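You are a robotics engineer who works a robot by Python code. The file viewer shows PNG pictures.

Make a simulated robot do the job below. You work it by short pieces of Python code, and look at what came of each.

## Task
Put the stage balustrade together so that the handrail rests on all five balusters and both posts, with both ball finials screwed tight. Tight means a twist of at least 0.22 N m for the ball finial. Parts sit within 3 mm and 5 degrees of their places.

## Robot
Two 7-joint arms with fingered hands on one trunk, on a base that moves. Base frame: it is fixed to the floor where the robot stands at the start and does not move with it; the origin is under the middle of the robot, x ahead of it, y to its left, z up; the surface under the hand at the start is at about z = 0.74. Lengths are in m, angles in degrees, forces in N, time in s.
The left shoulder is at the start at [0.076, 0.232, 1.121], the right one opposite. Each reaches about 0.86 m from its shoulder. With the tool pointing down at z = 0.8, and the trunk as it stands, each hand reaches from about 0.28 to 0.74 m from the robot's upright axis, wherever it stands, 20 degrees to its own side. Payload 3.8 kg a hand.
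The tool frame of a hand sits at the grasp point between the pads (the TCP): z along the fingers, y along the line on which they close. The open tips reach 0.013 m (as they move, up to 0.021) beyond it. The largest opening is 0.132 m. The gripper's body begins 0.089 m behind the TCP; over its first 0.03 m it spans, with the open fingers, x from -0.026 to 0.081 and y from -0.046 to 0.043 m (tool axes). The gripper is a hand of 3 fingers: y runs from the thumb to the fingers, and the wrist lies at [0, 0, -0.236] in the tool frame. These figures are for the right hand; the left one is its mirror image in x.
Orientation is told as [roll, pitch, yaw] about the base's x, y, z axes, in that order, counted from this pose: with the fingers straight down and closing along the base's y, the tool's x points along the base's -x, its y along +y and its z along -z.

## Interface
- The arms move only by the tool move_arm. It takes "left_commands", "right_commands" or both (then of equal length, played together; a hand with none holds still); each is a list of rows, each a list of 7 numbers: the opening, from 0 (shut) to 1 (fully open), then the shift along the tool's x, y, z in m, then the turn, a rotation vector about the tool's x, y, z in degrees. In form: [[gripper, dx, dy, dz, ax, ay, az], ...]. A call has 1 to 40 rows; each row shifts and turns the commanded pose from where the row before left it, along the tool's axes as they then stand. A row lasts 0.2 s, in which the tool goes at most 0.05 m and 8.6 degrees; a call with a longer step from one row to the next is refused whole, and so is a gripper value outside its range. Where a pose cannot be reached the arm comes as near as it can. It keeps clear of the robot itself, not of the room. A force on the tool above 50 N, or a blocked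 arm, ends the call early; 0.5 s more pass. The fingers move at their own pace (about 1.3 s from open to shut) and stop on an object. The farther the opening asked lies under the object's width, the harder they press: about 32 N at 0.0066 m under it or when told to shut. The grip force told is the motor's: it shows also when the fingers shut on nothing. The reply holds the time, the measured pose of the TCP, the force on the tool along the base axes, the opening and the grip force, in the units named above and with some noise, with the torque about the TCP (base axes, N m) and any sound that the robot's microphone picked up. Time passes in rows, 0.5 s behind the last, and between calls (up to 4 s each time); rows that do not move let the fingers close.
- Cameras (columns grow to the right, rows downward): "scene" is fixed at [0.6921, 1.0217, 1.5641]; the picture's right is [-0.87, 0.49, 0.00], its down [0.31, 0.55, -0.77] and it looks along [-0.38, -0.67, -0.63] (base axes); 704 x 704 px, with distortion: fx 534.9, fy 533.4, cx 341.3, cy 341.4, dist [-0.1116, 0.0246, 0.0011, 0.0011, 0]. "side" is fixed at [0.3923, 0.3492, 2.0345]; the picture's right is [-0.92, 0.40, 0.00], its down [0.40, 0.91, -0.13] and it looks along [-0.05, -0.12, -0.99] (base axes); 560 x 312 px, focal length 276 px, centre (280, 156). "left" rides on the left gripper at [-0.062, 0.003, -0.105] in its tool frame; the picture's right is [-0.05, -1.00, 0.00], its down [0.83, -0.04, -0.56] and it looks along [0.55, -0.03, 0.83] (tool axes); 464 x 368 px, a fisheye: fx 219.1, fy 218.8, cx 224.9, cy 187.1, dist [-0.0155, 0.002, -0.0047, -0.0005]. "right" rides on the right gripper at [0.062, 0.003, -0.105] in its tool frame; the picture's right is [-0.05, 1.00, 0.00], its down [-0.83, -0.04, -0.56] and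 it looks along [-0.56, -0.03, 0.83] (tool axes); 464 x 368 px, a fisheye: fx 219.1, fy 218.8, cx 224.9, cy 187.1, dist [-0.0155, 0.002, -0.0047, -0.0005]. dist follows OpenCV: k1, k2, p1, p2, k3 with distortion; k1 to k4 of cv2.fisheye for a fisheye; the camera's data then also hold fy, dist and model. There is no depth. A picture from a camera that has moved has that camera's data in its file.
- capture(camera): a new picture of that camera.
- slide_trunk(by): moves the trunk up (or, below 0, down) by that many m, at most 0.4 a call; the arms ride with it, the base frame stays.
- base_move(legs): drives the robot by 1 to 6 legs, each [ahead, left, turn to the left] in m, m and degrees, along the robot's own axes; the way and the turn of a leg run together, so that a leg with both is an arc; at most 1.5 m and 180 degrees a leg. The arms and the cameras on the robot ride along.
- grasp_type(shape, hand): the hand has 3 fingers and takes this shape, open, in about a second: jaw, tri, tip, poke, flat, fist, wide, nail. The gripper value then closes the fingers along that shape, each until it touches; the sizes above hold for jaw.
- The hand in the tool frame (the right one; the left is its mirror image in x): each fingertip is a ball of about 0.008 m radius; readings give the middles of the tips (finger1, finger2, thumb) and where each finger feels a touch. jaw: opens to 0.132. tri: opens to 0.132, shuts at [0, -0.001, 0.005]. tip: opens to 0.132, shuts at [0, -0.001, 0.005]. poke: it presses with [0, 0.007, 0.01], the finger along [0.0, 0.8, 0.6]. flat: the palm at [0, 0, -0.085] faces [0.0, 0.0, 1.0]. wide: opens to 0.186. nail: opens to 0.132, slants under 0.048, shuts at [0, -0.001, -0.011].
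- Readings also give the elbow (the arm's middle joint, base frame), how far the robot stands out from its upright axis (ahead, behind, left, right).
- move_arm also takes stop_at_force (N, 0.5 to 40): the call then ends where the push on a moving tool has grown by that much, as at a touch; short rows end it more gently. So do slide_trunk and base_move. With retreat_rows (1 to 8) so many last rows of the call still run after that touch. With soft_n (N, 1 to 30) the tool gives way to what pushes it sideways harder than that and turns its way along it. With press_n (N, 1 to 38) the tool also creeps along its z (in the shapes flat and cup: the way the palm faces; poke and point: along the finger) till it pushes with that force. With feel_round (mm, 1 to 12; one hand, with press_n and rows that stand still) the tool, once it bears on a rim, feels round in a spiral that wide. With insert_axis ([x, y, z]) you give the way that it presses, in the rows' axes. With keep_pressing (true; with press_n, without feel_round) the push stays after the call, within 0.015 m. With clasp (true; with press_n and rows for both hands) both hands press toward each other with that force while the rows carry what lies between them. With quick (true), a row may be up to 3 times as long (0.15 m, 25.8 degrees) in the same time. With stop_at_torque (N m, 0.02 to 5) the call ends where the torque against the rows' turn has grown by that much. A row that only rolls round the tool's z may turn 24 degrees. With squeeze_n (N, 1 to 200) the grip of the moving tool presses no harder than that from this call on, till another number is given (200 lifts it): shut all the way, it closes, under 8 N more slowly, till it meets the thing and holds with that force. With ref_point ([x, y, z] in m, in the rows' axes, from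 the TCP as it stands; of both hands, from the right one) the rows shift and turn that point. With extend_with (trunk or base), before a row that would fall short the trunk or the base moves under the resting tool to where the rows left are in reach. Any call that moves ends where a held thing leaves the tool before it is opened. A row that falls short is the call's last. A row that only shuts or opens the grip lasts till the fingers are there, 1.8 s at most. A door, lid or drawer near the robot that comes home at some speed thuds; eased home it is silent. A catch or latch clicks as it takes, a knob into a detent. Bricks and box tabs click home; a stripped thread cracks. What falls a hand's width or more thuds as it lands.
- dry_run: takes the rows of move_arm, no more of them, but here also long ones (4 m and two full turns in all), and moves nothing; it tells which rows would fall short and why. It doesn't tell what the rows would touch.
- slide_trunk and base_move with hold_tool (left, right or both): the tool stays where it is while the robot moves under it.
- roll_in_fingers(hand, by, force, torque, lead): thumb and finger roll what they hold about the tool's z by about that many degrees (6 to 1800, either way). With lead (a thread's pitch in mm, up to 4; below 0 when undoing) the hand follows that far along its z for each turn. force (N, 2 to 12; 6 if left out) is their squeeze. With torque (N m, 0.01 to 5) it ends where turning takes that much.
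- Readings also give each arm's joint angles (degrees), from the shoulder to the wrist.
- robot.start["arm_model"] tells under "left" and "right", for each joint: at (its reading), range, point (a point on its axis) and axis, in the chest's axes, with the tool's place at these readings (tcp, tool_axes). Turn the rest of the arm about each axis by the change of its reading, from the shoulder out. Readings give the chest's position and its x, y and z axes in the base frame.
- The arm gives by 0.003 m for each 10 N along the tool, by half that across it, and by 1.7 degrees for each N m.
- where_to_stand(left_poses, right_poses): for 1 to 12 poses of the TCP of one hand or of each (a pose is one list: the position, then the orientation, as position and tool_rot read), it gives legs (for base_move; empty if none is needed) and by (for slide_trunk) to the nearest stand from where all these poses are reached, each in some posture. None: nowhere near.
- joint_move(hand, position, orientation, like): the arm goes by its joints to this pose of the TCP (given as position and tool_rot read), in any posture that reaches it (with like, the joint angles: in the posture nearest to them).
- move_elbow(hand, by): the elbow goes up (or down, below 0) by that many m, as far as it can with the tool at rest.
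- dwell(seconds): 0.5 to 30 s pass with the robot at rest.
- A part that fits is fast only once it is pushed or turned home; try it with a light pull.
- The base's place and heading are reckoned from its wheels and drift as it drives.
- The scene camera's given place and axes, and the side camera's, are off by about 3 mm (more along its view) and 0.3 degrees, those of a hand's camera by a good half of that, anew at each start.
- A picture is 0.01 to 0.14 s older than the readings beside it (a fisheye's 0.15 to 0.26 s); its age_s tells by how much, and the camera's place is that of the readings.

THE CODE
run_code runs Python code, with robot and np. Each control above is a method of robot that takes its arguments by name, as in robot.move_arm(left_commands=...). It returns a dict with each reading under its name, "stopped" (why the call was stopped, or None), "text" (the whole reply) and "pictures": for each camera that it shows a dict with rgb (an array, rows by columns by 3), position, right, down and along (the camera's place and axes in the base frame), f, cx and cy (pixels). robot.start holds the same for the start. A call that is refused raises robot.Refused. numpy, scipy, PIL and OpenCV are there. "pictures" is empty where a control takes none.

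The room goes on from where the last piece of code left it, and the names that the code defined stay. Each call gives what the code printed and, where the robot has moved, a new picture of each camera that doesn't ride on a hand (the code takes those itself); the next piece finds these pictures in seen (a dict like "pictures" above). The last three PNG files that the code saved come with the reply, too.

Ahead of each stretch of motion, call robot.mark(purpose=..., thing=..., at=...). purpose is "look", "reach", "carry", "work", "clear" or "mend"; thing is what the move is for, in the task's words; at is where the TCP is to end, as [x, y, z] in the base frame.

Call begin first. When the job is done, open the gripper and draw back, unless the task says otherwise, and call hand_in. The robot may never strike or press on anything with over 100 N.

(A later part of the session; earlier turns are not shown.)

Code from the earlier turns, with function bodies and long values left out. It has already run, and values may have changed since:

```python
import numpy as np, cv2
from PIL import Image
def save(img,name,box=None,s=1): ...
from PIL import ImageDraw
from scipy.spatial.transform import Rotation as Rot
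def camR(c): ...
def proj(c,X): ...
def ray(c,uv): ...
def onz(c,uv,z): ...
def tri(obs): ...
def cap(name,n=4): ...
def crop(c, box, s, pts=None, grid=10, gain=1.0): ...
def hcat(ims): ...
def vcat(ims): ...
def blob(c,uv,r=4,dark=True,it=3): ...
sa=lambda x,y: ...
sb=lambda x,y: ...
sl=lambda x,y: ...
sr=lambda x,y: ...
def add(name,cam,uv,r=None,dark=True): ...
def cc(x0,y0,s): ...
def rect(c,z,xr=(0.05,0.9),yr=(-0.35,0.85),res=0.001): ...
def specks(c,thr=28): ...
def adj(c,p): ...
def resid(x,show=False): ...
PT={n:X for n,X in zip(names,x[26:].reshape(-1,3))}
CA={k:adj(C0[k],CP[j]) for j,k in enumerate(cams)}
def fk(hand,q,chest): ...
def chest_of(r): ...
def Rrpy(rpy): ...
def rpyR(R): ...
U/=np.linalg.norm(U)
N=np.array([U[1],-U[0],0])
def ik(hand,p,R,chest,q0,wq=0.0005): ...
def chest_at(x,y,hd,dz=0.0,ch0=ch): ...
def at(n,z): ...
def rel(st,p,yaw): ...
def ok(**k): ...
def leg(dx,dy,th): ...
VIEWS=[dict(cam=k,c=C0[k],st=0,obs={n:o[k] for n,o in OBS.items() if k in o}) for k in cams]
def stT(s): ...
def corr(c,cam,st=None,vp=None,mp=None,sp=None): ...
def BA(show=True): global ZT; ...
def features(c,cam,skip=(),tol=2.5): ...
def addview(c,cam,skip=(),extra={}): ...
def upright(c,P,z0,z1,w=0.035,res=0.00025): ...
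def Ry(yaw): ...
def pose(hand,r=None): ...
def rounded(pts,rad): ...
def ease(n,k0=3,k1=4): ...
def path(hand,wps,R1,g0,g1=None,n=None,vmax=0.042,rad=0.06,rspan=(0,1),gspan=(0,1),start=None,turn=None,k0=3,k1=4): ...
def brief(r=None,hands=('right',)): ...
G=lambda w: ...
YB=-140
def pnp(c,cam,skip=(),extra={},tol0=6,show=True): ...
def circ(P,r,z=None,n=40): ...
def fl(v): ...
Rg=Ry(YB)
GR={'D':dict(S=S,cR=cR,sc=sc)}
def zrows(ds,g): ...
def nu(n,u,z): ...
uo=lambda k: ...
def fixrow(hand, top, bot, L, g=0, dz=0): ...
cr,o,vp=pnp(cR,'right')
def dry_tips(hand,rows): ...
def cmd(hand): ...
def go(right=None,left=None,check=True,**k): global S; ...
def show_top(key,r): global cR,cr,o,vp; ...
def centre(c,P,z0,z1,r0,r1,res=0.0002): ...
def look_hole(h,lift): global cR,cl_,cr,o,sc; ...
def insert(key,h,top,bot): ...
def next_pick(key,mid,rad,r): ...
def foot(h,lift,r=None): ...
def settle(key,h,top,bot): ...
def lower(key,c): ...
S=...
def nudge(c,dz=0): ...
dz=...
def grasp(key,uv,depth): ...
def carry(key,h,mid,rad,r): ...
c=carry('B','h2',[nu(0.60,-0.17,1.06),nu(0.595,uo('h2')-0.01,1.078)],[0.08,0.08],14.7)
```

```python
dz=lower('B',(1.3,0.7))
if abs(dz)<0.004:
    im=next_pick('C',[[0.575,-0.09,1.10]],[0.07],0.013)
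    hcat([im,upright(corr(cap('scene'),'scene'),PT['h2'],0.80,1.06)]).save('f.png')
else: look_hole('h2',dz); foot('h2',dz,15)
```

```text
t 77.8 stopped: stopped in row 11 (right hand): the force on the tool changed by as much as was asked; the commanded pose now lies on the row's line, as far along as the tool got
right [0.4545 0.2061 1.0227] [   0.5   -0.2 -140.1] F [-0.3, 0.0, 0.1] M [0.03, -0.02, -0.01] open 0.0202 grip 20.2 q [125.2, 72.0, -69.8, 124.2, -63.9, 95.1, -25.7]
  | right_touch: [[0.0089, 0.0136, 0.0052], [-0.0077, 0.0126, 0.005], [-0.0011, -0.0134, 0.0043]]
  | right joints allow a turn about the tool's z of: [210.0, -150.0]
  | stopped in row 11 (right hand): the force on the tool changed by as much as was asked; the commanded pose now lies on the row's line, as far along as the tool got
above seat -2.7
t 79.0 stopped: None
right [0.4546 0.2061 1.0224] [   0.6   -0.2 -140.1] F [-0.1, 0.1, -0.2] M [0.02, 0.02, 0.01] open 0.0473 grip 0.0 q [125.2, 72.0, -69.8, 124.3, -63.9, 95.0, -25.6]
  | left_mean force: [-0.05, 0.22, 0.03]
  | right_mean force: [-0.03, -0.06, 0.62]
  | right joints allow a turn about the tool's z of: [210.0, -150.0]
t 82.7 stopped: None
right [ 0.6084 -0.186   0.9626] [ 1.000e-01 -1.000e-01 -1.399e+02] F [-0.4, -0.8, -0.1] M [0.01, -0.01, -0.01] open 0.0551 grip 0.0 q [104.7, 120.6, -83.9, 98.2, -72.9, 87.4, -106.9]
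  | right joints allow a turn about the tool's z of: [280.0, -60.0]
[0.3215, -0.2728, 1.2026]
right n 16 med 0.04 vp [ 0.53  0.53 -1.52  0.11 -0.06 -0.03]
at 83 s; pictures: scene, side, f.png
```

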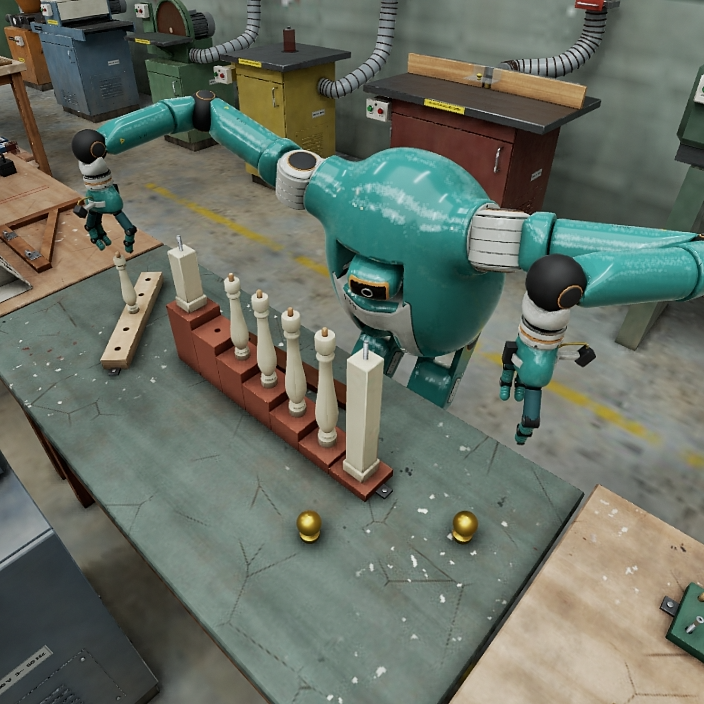

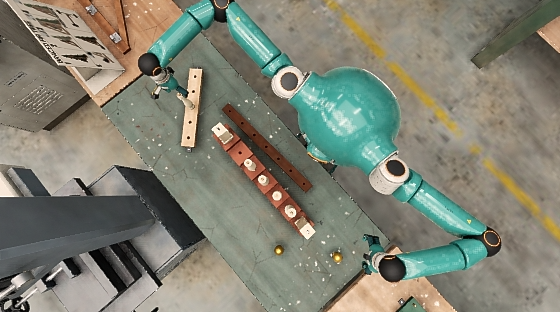

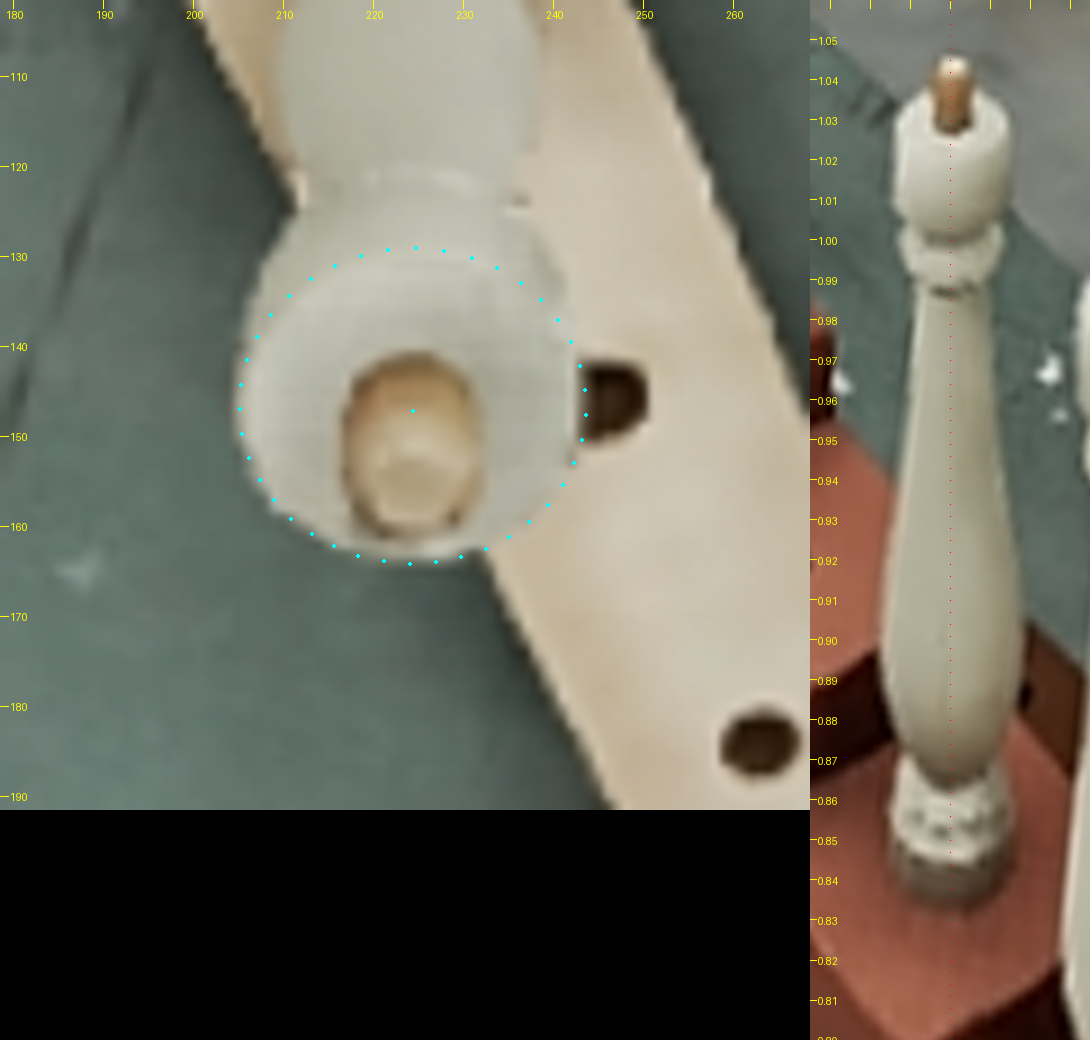

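```python
grasp('C',(224.2,146.5),0.0095)
assert 0.012<S['right_opening']<0.03
c=carry('C','h1',[nu(0.60,-0.21,1.045),nu(0.595,uo('h1')-0.002,1.078)],[0.08,0.06],14.5)
```

```text
seen at [ 0.6113 -0.1868  0.9289] was [ 0.6107 -0.187   0.9289]
t 86.0 stopped: None
right [ 0.6104 -0.1869  0.9226] [ 2.000e-01 -1.000e-01 -1.399e+02] F [0.1, -0.1, 0.2] M [-0.04, -0.02, 0.02] open 0.02 grip 19.2 q [101.3, 119.8, -87.3, 99.6, -73.3, 80.2, -106.8]
  | left_mean force: [0.03, -0.03, -0.08]
  | right_mean force: [0.1, -0.06, 0.21]
  | right_touch: [[0.0089, 0.0122, 0.0051], [-0.0075, 0.0111, 0.005], [-0.0013, -0.011, 0.003]]
  | right joints allow a turn about the tool's z of: [280.0, -60.0]
[[0.0115, 0.0167, 0.0047], [-0.0124, 0.0154, 0.0048], [0.0003, -0.0165, 0.0031]]
t 90.9 stopped: None
right [0.4799 0.1307 1.0458] [   0.5   -0.2 -140. ] F [-0.4, 0.3, -0.6] M [-0.01, 0.0, 0.0] open 0.0203 grip 19.9 q [125.4, 87.3, -68.8, 125.6, -60.5, 99.0, -38.2]
  | left_mean force: [0.13, 0.13, 0.13]
  | right_mean force: [-0.17, -0.01, -0.61]
  | right_touch: [[0.0086, 0.0116, 0.0043], [-0.0084, 0.0109, 0.0037], [-0.0009, -0.0127, 0.0035]]
  | right joints allow a turn about the tool's z of: [210.0, -140.0]
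seat z 1.0225986278843133 elbow [0.4647, -0.1618, 1.2223]
right n 15 med 0.05 vp [ 0.8   0.37  0.31  0.04 -0.03  0.04]
left n 16 med 0.08 vp [-0.45 -0.79  0.25 -0.24  0.16 -0.16]
scene e [-0.973  0.23 ] collar (np.float64(0.3), np.float64(14.1)) belly (np.float64(-0.0), np.float64(16.8)) shaft (np.float64(-2.5), np.float64(8.3)) head (np.float64(-1.7), np.float64(12.7))
left e [-0.86  -0.511] collar (np.float64(1.6), np.float64(17.8)) belly (np.float64(-3.9), np.float64(16.9)) shaft (np.float64(2.0), np.float64(7.0)) head (np.float64(0.1), np.float64(19.9))
hand [0.2 2.2] along e 0.3 scene 0.3 -0.0 -1.7 r 14.1 -> foot [0.1 2.2]
at 91 s; pictures: scene, side, f.png
```

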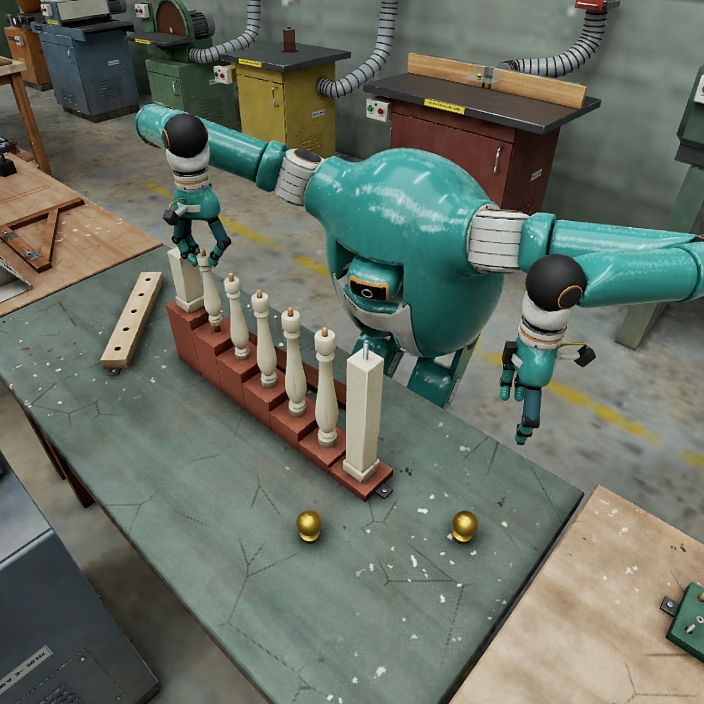

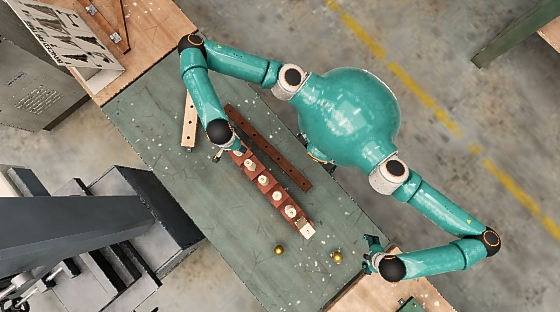

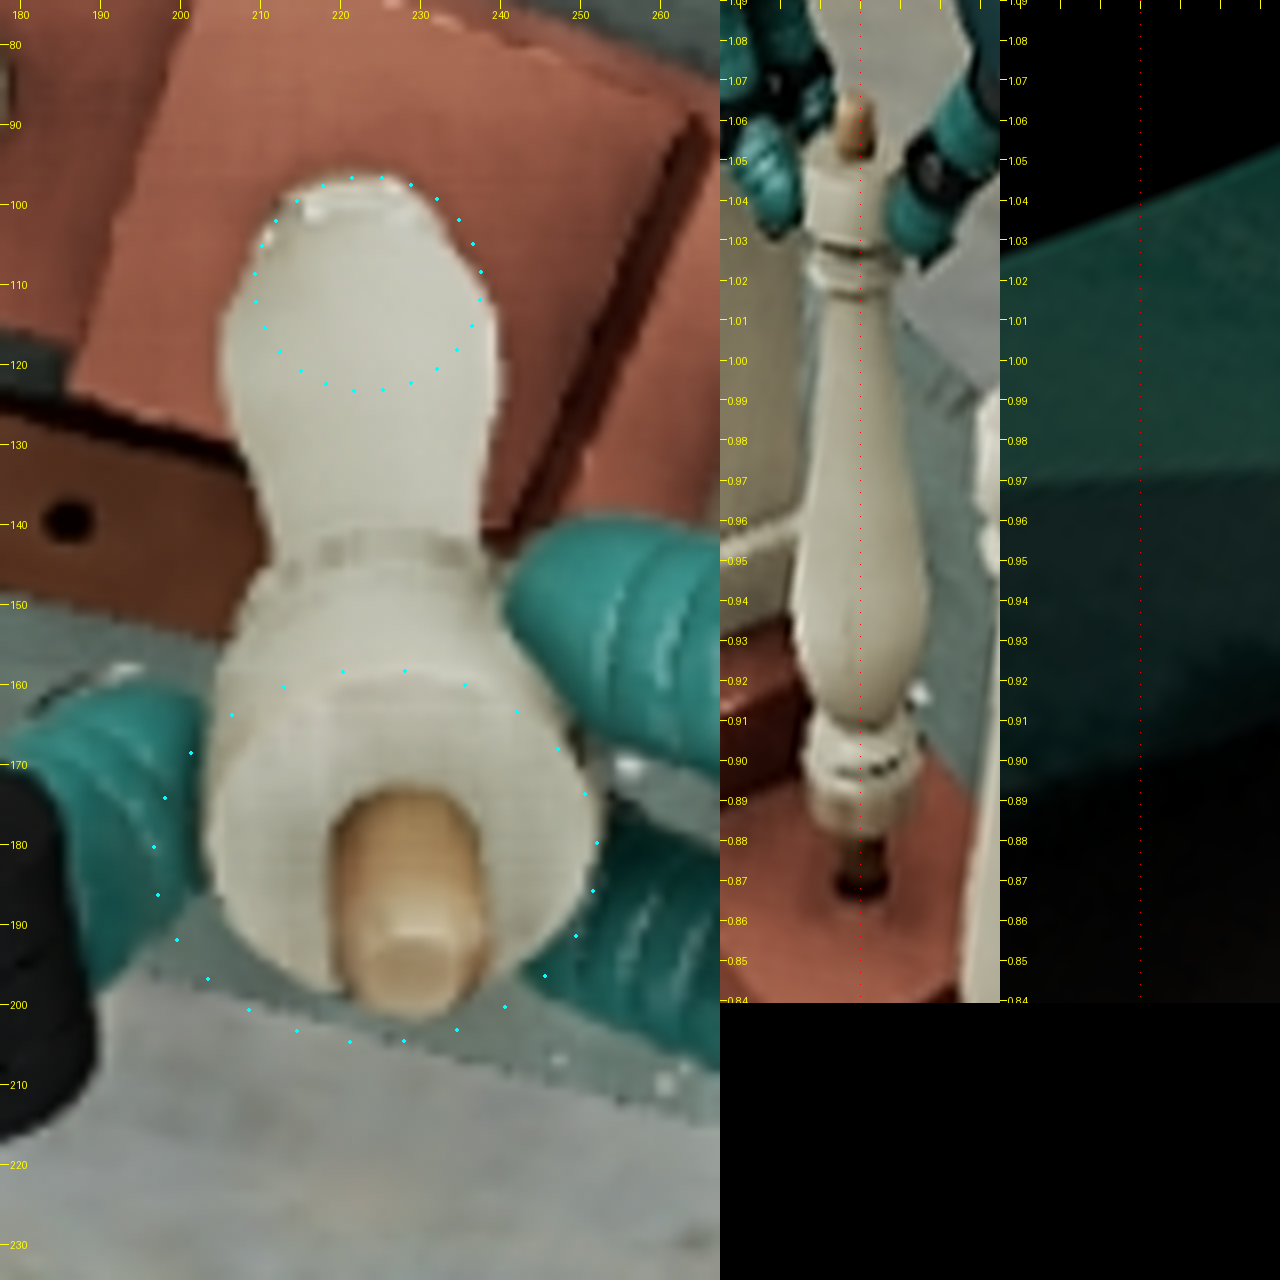

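```python
dz=lower('C',(0.1,2.4))
look_hole('h1',dz)
if abs(dz)<0.004:
    ur=(PT['r6']-PT['r0']); ur[2]=0; ur/=np.linalg.norm(ur); yr=np.degrees(np.arctan2(ur[1],ur[0])); print('rail yaw',yr)
    cur=S['robot x, y, heading']
    def rel2(st,p,yaw):
        Rz=Rot.from_euler('z',cur[2]-st[2],degrees=True).as_matrix()
        q=Rz@(np.array(p)-[st[0],st[1],0])+[cur[0],cur[1],0]; return [*map(float,q),0,0,float((yaw+cur[2]-st[2]+180)%360-180)]
    for st in [(0.051,0.2005,21.9),(0.08,0.10,17.5),(0.09,0.07,12),(0.085,0.08,8),(0.10,0.04,15)]:
        o_=[]
        o_.append('rail '+ok(right_poses=[rel2(st,PT['r0']+0.062*ur-[0,0,0.005],yr)],left_poses=[rel2(st,PT['r6']-0.062*ur-[0,0,0.005],yr)]))
        o_.append('up '+ok(right_poses=[rel2(st,at('s0s',1.09)+0.062*U,107.5)],left_poses=[rel2(st,at('s6s',1.09)-0.062*U,107.5)]))
        for n,z in [('f1',0.785),('f2',0.785),('s0s',1.125),('s6s',1.125)]:
            o_.append(n+' '+ok(left_poses=[rel2(st,at(n,z),60)],right_poses=[rel2(st,(0.5,-0.3,1.0),180)]))
        print(st,round(np.array([*st[:2],0])@N,3),o_)
```

```text
t 92.6 stopped: stopped in row 6 (right hand): the force on the tool changed by as much as was asked; the commanded pose now lies on the row's line, as far along as the tool got
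right [0.4779 0.1293 1.0394] [ 5.0e-01 -1.0e-01 -1.4e+02] F [0.2, -0.2, -0.2] M [-0.02, 0.0, 0.02] open 0.0205 grip 19.8 q [125.2, 87.8, -70.3, 126.6, -61.2, 97.7, -38.5]
  | right_touch: [[0.009, 0.012, 0.0037], [-0.008, 0.0111, 0.0043], [-0.0014, -0.0123, 0.0037]]
  | right joints allow a turn about the tool's z of: [210.0, -140.0]
  | stopped in row 6 (right hand): the force on the tool changed by as much as was asked; the commanded pose now lies on the row's line, as far along as the tool got
above seat 16.8
right n 12 med 0.07 vp [ 1.09 -1.05  1.07 -0.04 -0.02  0.04]
left n 16 med 0.09 vp [-0.07 -0.93  0.42 -0.22  0.08 -0.15]
scene e [-0.973  0.23 ] collar (np.float64(-0.5), np.float64(14.3)) belly (np.float64(-1.2), np.float64(16.0)) shaft (np.float64(-1.1), np.float64(10.1)) head (np.float64(-1.9), np.float64(12.9))
left e [-0.86  -0.511] collar (np.float64(-5.6), np.float64(16.8)) belly (np.float64(-1.7), np.float64(22.3)) shaft (np.float64(0.3), np.float64(5.3)) head (np.float64(0.9), np.float64(8.9))
at 93 s; pictures: scene, side, f.png
```

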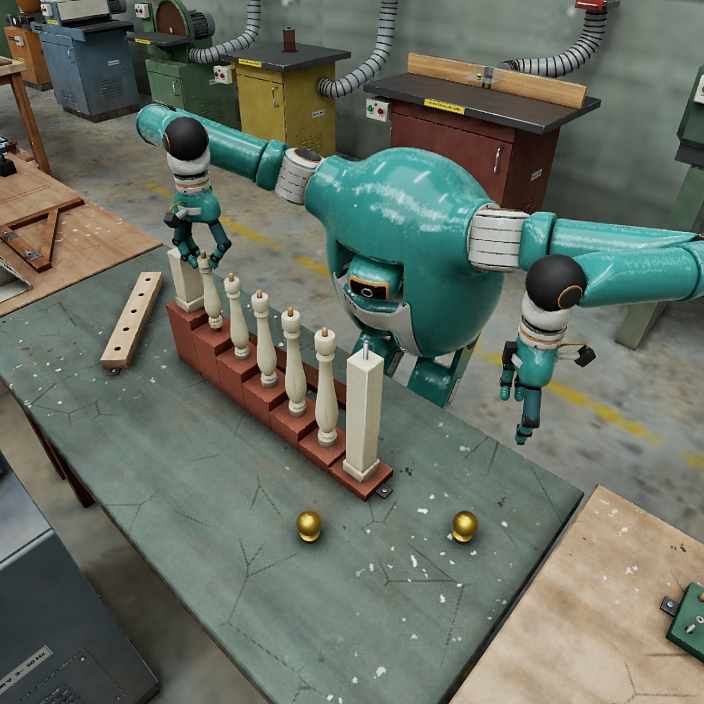

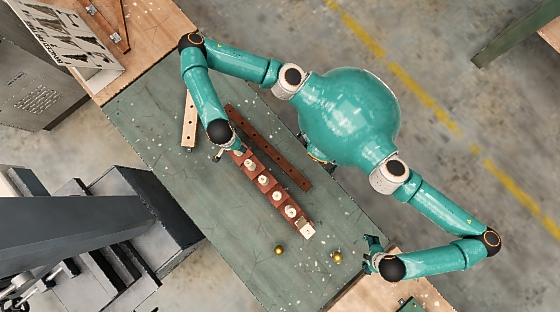

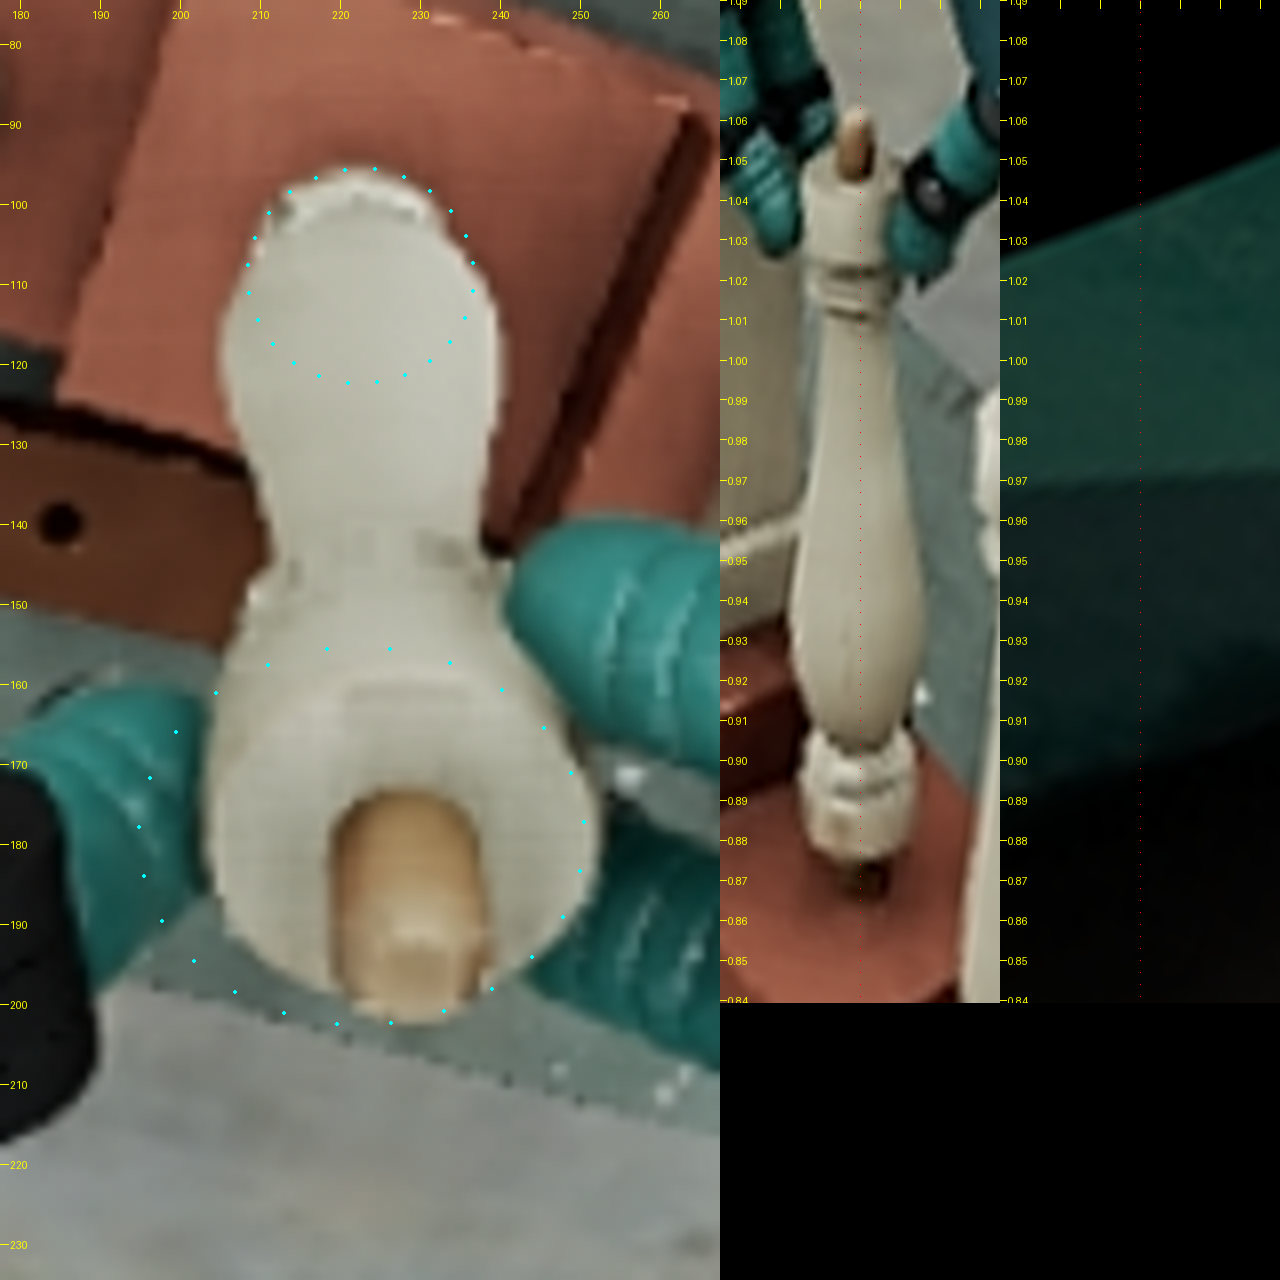

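```python
c=foot('h1',dz,14.3)
robot.mark(purpose='mend',thing='shortest baluster',at=fl(at('h1',1.023)))
nudge(c*0.9,0.0012)
dz=pose('right')[0][2]-GR['C']['zs']; look_hole('h1',dz); c=foot('h1',dz,14.3)
```

```text
hand [0.6 1.2] along e -0.3 scene -0.5 -1.2 -1.9 r 14.3 -> foot [0.8 1.2]
t 93.7 stopped: None
right [0.4782 0.1278 1.0393] [ 5.0e-01 -1.0e-01 -1.4e+02] F [-0.8, 0.1, -1.1] M [0.01, 0.0, -0.03] open 0.0205 grip 20.3 q [125.3, 88.0, -70.2, 126.7, -61.1, 97.8, -38.5]
  | left_mean force: [0.01, -0.29, 0.09]
  | right_mean force: [-0.21, -0.4, -0.42]
  | right_touch: [[0.0088, 0.0118, 0.0045], [-0.0081, 0.0108, 0.0036], [-0.0006, -0.0115, 0.0031]]
  | right joints allow a turn about the tool's z of: [210.0, -140.0]
right n 14 med 0.07 vp [ 1.32 -1.64  0.87 -0.09  0.09  0.1 ]
left n 16 med 0.07 vp [-0.49 -0.65  0.32 -0.22  0.16 -0.15]
scene e [-0.973  0.23 ] collar (np.float64(0.1), np.float64(14.3)) belly (np.float64(-0.7), np.float64(15.9)) shaft (np.float64(-0.5), np.float64(10.3)) head (np.float64(-1.1), np.float64(12.9))
left e [-0.86  -0.511] collar (np.float64(3.7), np.float64(19.3)) belly (np.float64(-2.6), np.float64(21.8)) shaft (np.float64(1.1), np.float64(6.1)) head (np.float64(0.5), np.float64(8.5))
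hand [0.4 0.6] along e -0.3 scene 0.1 -0.7 -1.1 r 14.3 -> foot [0.4 0.6]
at 94 s; pictures: scene, side, f.png
```

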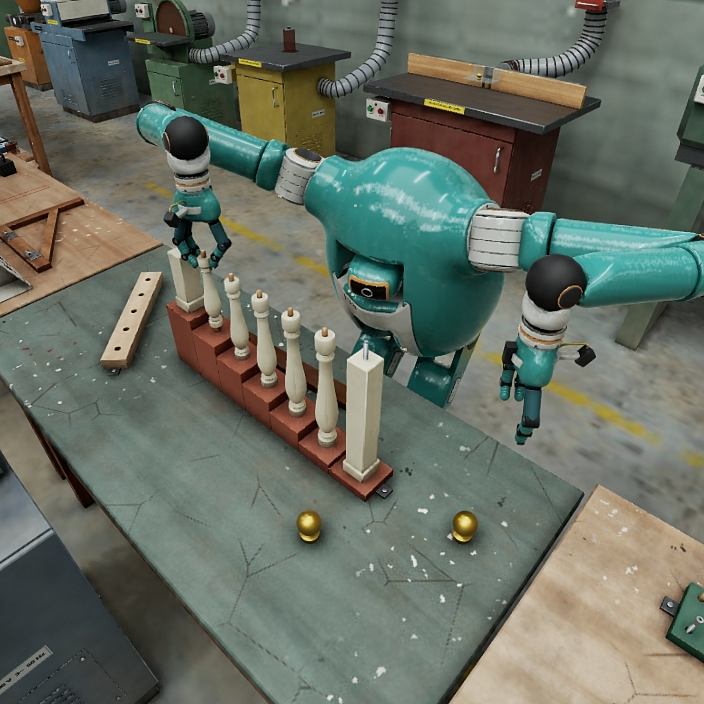

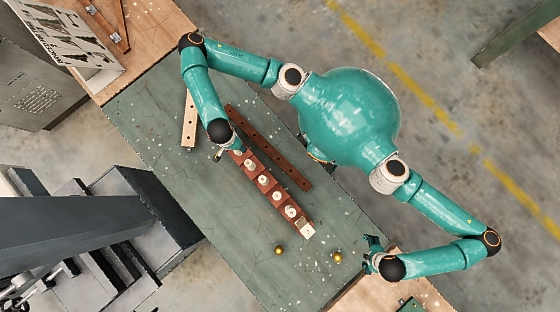

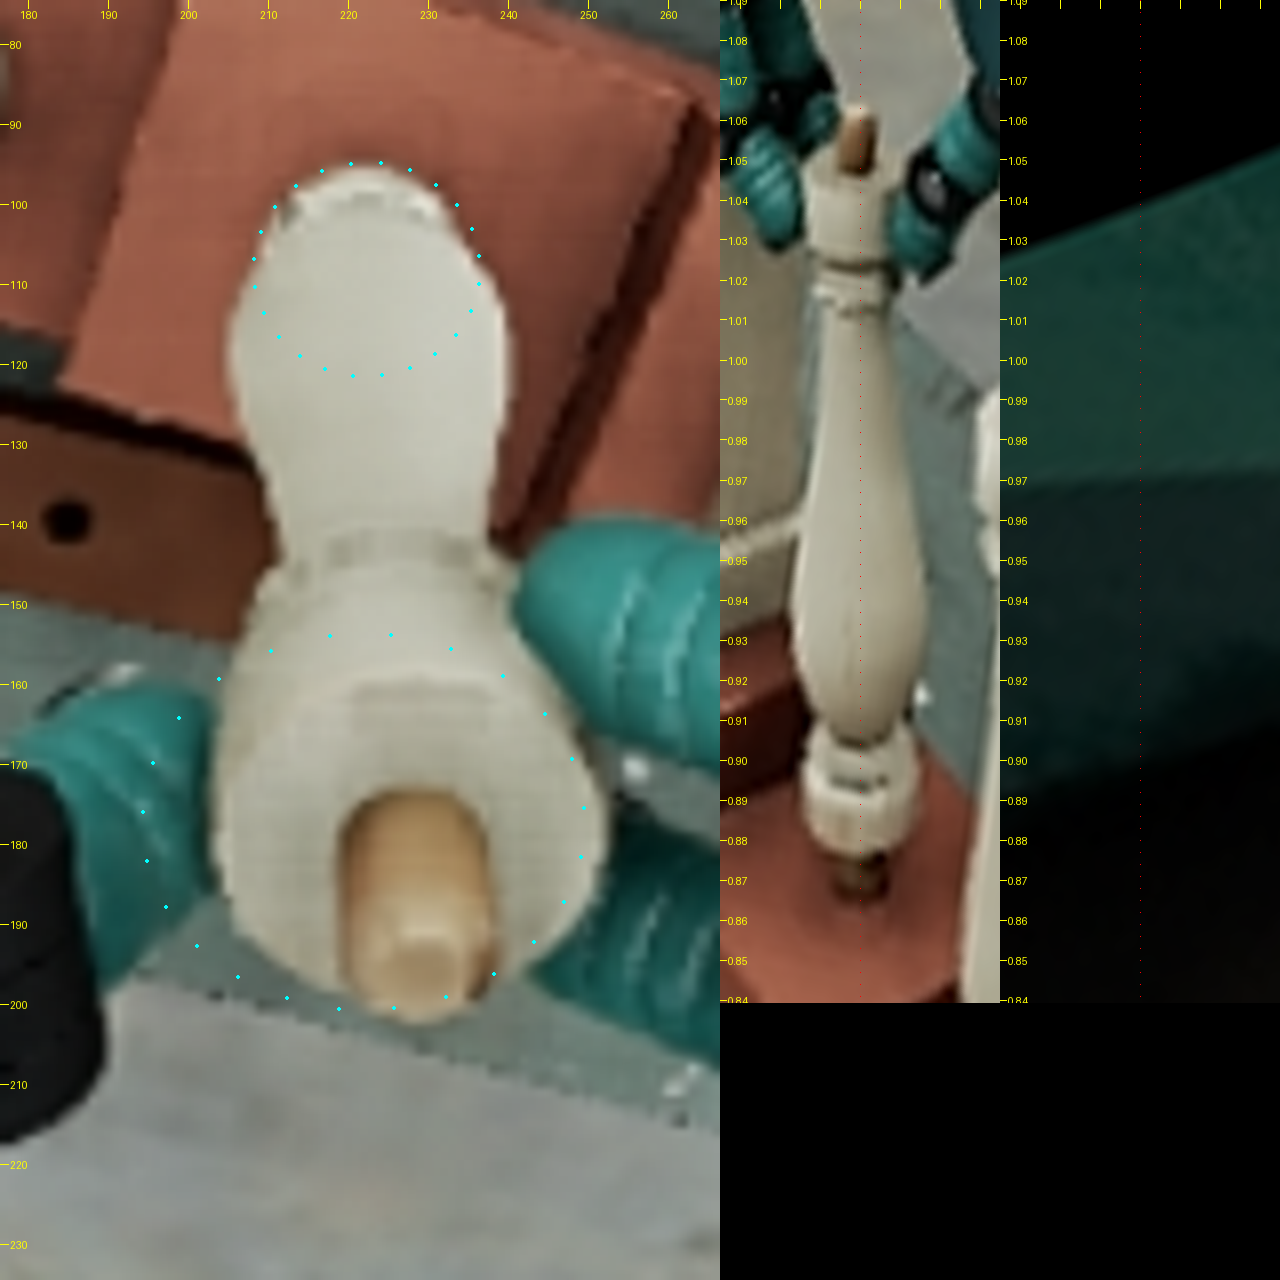

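```python
robot.mark(purpose='carry',thing='shortest baluster',at=fl(at('h1',1.023)))
dz=lower('C',(0.5,0.7))
look_hole('h1',dz)
def rel2(st,p,yaw):
    cur=S['robot x, y, heading']
    Rz=Rot.from_euler('z',cur[2]-st[2],degrees=True).as_matrix()
    q=Rz@(np.array(p)-[st[0],st[1],0])+[cur[0],cur[1],0]; return [*map(float,q),0,0,float((yaw+cur[2]-st[2]+180)%360-180)]
ur=(PT['r6']-PT['r0']); ur[2]=0; ur/=np.linalg.norm(ur); yr=np.degrees(np.arctan2(ur[1],ur[0])); print('rail yaw',yr)
if abs(dz)<0.004:
    for st in [(0.051,0.2005,21.9),(0.08,0.10,17.5),(0.09,0.07,12),(0.085,0.08,8),(0.10,0.04,15)]:
        o_=[]
        o_.append('rail '+ok(right_poses=[rel2(st,PT['r0']+0.062*ur-[0,0,0.005],yr)],left_poses=[rel2(st,PT['r6']-0.062*ur-[0,0,0.005],yr)]))
        o_.append('up '+ok(right_poses=[rel2(st,at('s0s',1.09)+0.062*U,107.5)],left_poses=[rel2(st,at('s6s',1.09)-0.062*U,107.5)]))
        for n,z in [('f1',0.785),('f2',0.785),('s0s',1.125),('s6s',1.125)]:
            o_.append(n+' '+ok(left_poses=[rel2(st,at(n,z),60)],right_poses=[rel2(st,(0.5,-0.3,1.0),180)]))
        print(st,round(np.array([*st[:2],0])@N,3),o_)
```

```text
t 96.6 stopped: stopped in row 11 (right hand): the force on the tool changed by as much as was asked; the commanded pose now lies on the row's line, as far along as the tool got
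right [0.4785 0.1274 1.0231] [ 5.000e-01 -1.000e-01 -1.401e+02] F [0.6, -0.3, 0.4] M [-0.04, -0.01, -0.04] open 0.0205 grip 20.1 q [123.0, 88.3, -70.7, 128.5, -63.1, 95.7, -38.2]
  | right_touch: [[0.0089, 0.0118, 0.0037], [-0.0086, 0.0113, 0.0042], [-0.0004, -0.0123, 0.0027]]
  | right joints allow a turn about the tool's z of: [210.0, -140.0]
  | stopped in row 11 (right hand): the force on the tool changed by as much as was asked; the commanded pose now lies on the row's line, as far along as the tool got
above seat 0.5
right n 14 med 0.07 vp [ 1.38  0.31  0.42  0.11 -0.1   0.08]
left n 17 med 0.09 vp [-0.24 -0.65  0.46 -0.21  0.13 -0.15]
scene e [-0.973  0.23 ] collar (np.float64(-0.3), np.float64(14.3)) belly (np.float64(0.4), np.float64(17.2)) shaft (np.float64(-0.3), np.float64(10.1)) head (np.float64(-0.9), np.float64(12.7))
left e [-0.86  -0.511] collar (np.float64(3.1), np.float64(15.1)) belly (np.float64(-3.5), np.float64(17.3)) shaft (np.float64(-5.5), np.float64(10.7)) head (np.float64(-0.8), np.float64(15.6))
rail yaw 111.51616150743622
(0.051, 0.2005, 21.9) 0.109 ['rail ok', 'up ok', 'f1 ok', 'f2 ok', 's0s [[0.0, -0.225, 0.0]] 0.0', 's6s ok']
(0.08, 0.1, 17.5) 0.106 ['rail ok', 'up ok', 'f1 ok', 'f2 ok', 's0s [[0.075, -0.075, 0.0]] 0.0', 's6s ok']
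(0.09, 0.07, 12) 0.107 ['rail [[-0.075, 0.0, 0.0]] 0.0', 'up ok', 'f1 ok', 'f2 ok', 's0s [[0.075, 0.0, 0.0]] 0.0', 's6s ok']
(0.085, 0.08, 8) 0.105 ['rail [[-0.075, 0.0, 0.0]] 0.0', 'up ok', 'f1 ok', 'f2 ok', 's0s [[0.0, -0.075, 0.0]] 0.0', 's6s ok']
(0.1, 0.04, 15) 0.107 ['rail ok', 'up ok', 'f1 ok', 'f2 ok', 's0s [[0.075, 0.0, 0.0]] 0.0', 's6s ok']
at 97 s; pictures: scene, side, f.png
```

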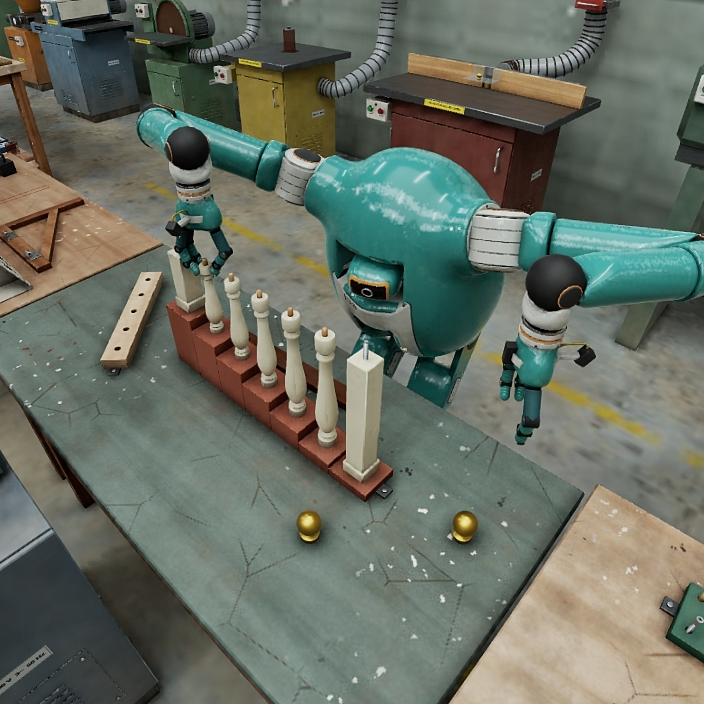

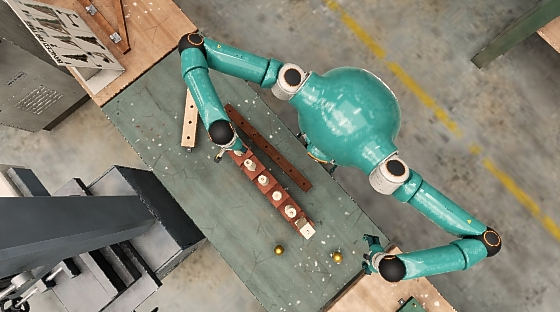

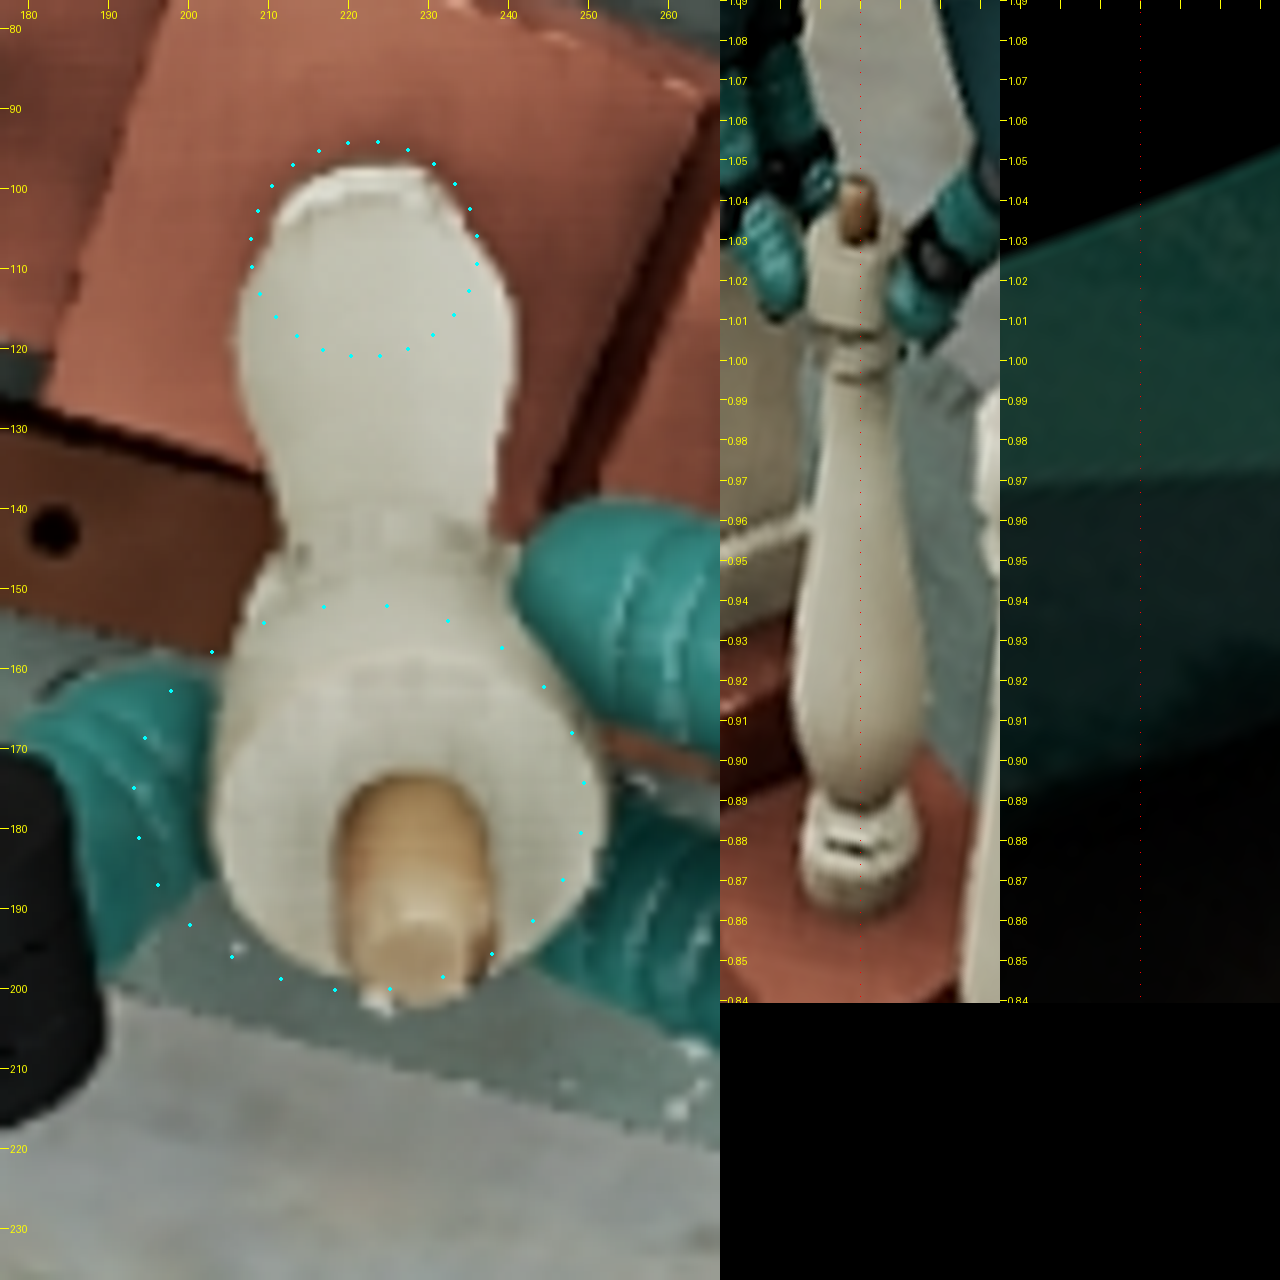

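```python
v6=VIEWS[6]; c6=v6['cc']
Rt=Rrpy([-0.1,-0.1,-139.9]); pt=np.array([0.5748,-0.2535,1.0662])
for nm,a,b in [('thumbPIP',(86,222),(128.5,172.5)),('thumbDIP',(131,188),(126,186.5)),('fPIP',(369,192),(85,172)),('fDIP',(325,155),(90.5,186))]:
    X,e=tri([(c6,a),(CA['scene'],b)]); print(nm,(Rt.T@(X-pt)).round(3),e)
def planview(c,z,nr,urg,res=0.0004):
    ns=np.arange(nr[1],nr[0],-res); us=np.arange(urg[1],urg[0],-res); Uu,Nn=np.meshgrid(us,ns)
    X=Nn[...,None]*N+Uu[...,None]*U+np.array([0,0,z]); uv=proj(c,X.reshape(-1,3)).reshape(*Uu.shape,2).astype(np.float32)
    im=Image.fromarray(cv2.remap(c['rgb'],uv[...,0],uv[...,1],cv2.INTER_CUBIC)); d=ImageDraw.Draw(im)
    for u in np.arange(np.ceil(urg[0]*50)/50,urg[1],0.02): x=(urg[1]-u)/res; d.line([x,0,x,8],fill=(255,255,0)); d.text((x-12,9),f'{u:.2f}',fill=(255,255,0))
    for n in np.arange(np.ceil(nr[0]*50)/50,nr[1],0.02): y=(nr[1]-n)/res; d.line([0,y,8,y],fill=(255,255,0)); d.text((10,y-5),f'{n:.2f}',fill=(255,255,0))
    return im
vcat([planview(VIEWS[5]['cc'],0.7596,(0.33,0.48),(-0.28,0.32)),planview(VIEWS[3]['cc'],0.8946,(0.42,0.56),(-0.28,0.32))]).save('f.png')
print([(k,round(PT[k]@N,4),round(PT[k]@U,4)) for k in ('r0','r6','s0s','s6s','h1','h3','h5')])
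def longrows(st,poses,g):
    p,R=st; rows=[]
    for pi,Ri in poses:
        rows.append([g,*map(float,R.T@(pi-p)),*map(float,np.degrees(Rot.from_matrix(R.T@Ri).as_rotvec()))]); p,R=pi,Ri
    return rows
stR,stL=cmd('right'),cmd('left')
def railpose(n,u,z,yaw,d=0.19):
    c=nu(n,u,z); e=np.array([np.cos(np.radians(yaw)),np.sin(np.radians(yaw)),0]); return (c-d*e,Ry(yaw)),(c+d*e,Ry(yaw))
rc=(PT['r0']+PT['r6'])/2; n0,u0=rc@N,rc@U; sc_c=np.mean([PT[f'h{i}'] for i in range(1,6)],0); n1,u1=sc_c@N,sc_c@U
for du in (0,-0.03):
    seq=[railpose(n0,u0,0.82,yr),railpose(n0,u0,0.757,yr),railpose(n0,u0+du,0.85,yr),railpose(n0,u0+du,0.95,yr),railpose(n0,u0+du,1.03,110),railpose(n0+0.01,u0+0.02,1.095,109),railpose(n1,u1,1.095,107.5)]
    RR=[(stR[0]+[0,0,0.075],stR[1]),(nu(0.42,-0.2,1.09),Ry(-200))]+[s[0] for s in seq]
    LL=[(stL[0]+[0.01,-0.02,0.0],stL[1]),(nu(0.37,0.45,1.0),Ry(125))]+[s[1] for s in seq]
    print(du,robot.dry_run(right_commands=longrows(stR,RR,0.4),left_commands=longrows(stL,LL,0.4))['text'])
```

```text
thumbPIP [ 0.005 -0.059 -0.048] [array([-1.9,  7.3]), array([-0.6,  1.4])]
thumbDIP [ 0.006 -0.046 -0.017] [array([ 0.4, -1.2]), array([ 0.2, -0.2])]
fPIP [ 0.016  0.059 -0.044] [array([-0.4,  0.3]), array([-0.1,  0. ])]
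fDIP [ 0.016  0.053 -0.01 ] [array([ 0.6, -0.6]), array([ 0.2, -0. ])]
[('r0', np.float64(0.4042), np.float64(-0.2299)), ('r6', np.float64(0.3703), np.float64(0.2587)), ('s0s', np.float64(0.4958), np.float64(-0.1064)), ('s6s', np.float64(0.4959), np.float64(0.3831)), ('h1', np.float64(0.4963), np.float64(-0.0223)), ('h3', np.float64(0.4964), np.float64(0.1375)), ('h5', np.float64(0.4963), np.float64(0.2973))]
0 left hand would fall short: row 3, 4, 5, 6, 7, 8, 9 (row 3: joint 2 at its end (1 is at the shoulder); short by 0.149 m and 7.0 degrees; another posture of the arm reaches the last pose; with extend_with the robot looks for a place from which the rows are in reach)
right hand would fall short: row 3, 5, 6, 7 (row 3: joint 2, 4 at its end (1 is at the shoulder); short by 0.068 m and 12.0 degrees; another posture of the arm reaches the last pose; with extend_with the robot looks for a place from which the rows are in reach)
left fingertips at the last pose, as now bent (base frame): [[0.331, 0.462, 1.09], [0.338, 0.439, 1.09], [0.418, 0.476, 1.091]]
right fingertips at the last pose, as now bent (base frame): [[0.477, 0.084, 1.091], [0.471, 0.107, 1.09], [0.506, 0.105, 1.092]]
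-0.03 left hand would fall short: row 3, 4, 5, 6, 7, 8, 9 (row 3: joint 2 at its end (1 is at the shoulder); short by 0.149 m and 7.0 degrees; another posture of the arm reaches the last pose; with extend_with the robot looks for a place from which the rows are in reach)
right hand would fall short: row 3 (row 3: joint 2, 4 at its end (1 is at the shoulder); short by 0.068 m and 12.0 degrees; another posture of the arm reaches the last pose; with extend_with the robot looks for a place from which the rows are in reach)
left fingertips at the last pose, as now bent (base frame): [[0.331, 0.462, 1.09], [0.338, 0.439, 1.09], [0.418, 0.476, 1.091]]
right fingertips at the last pose, as now bent (base frame): [[0.477, 0.084, 1.091], [0.471, 0.107, 1.09], [0.505, 0.105, 1.092]]
at 97 s; pictures: scene, side, f.png
```

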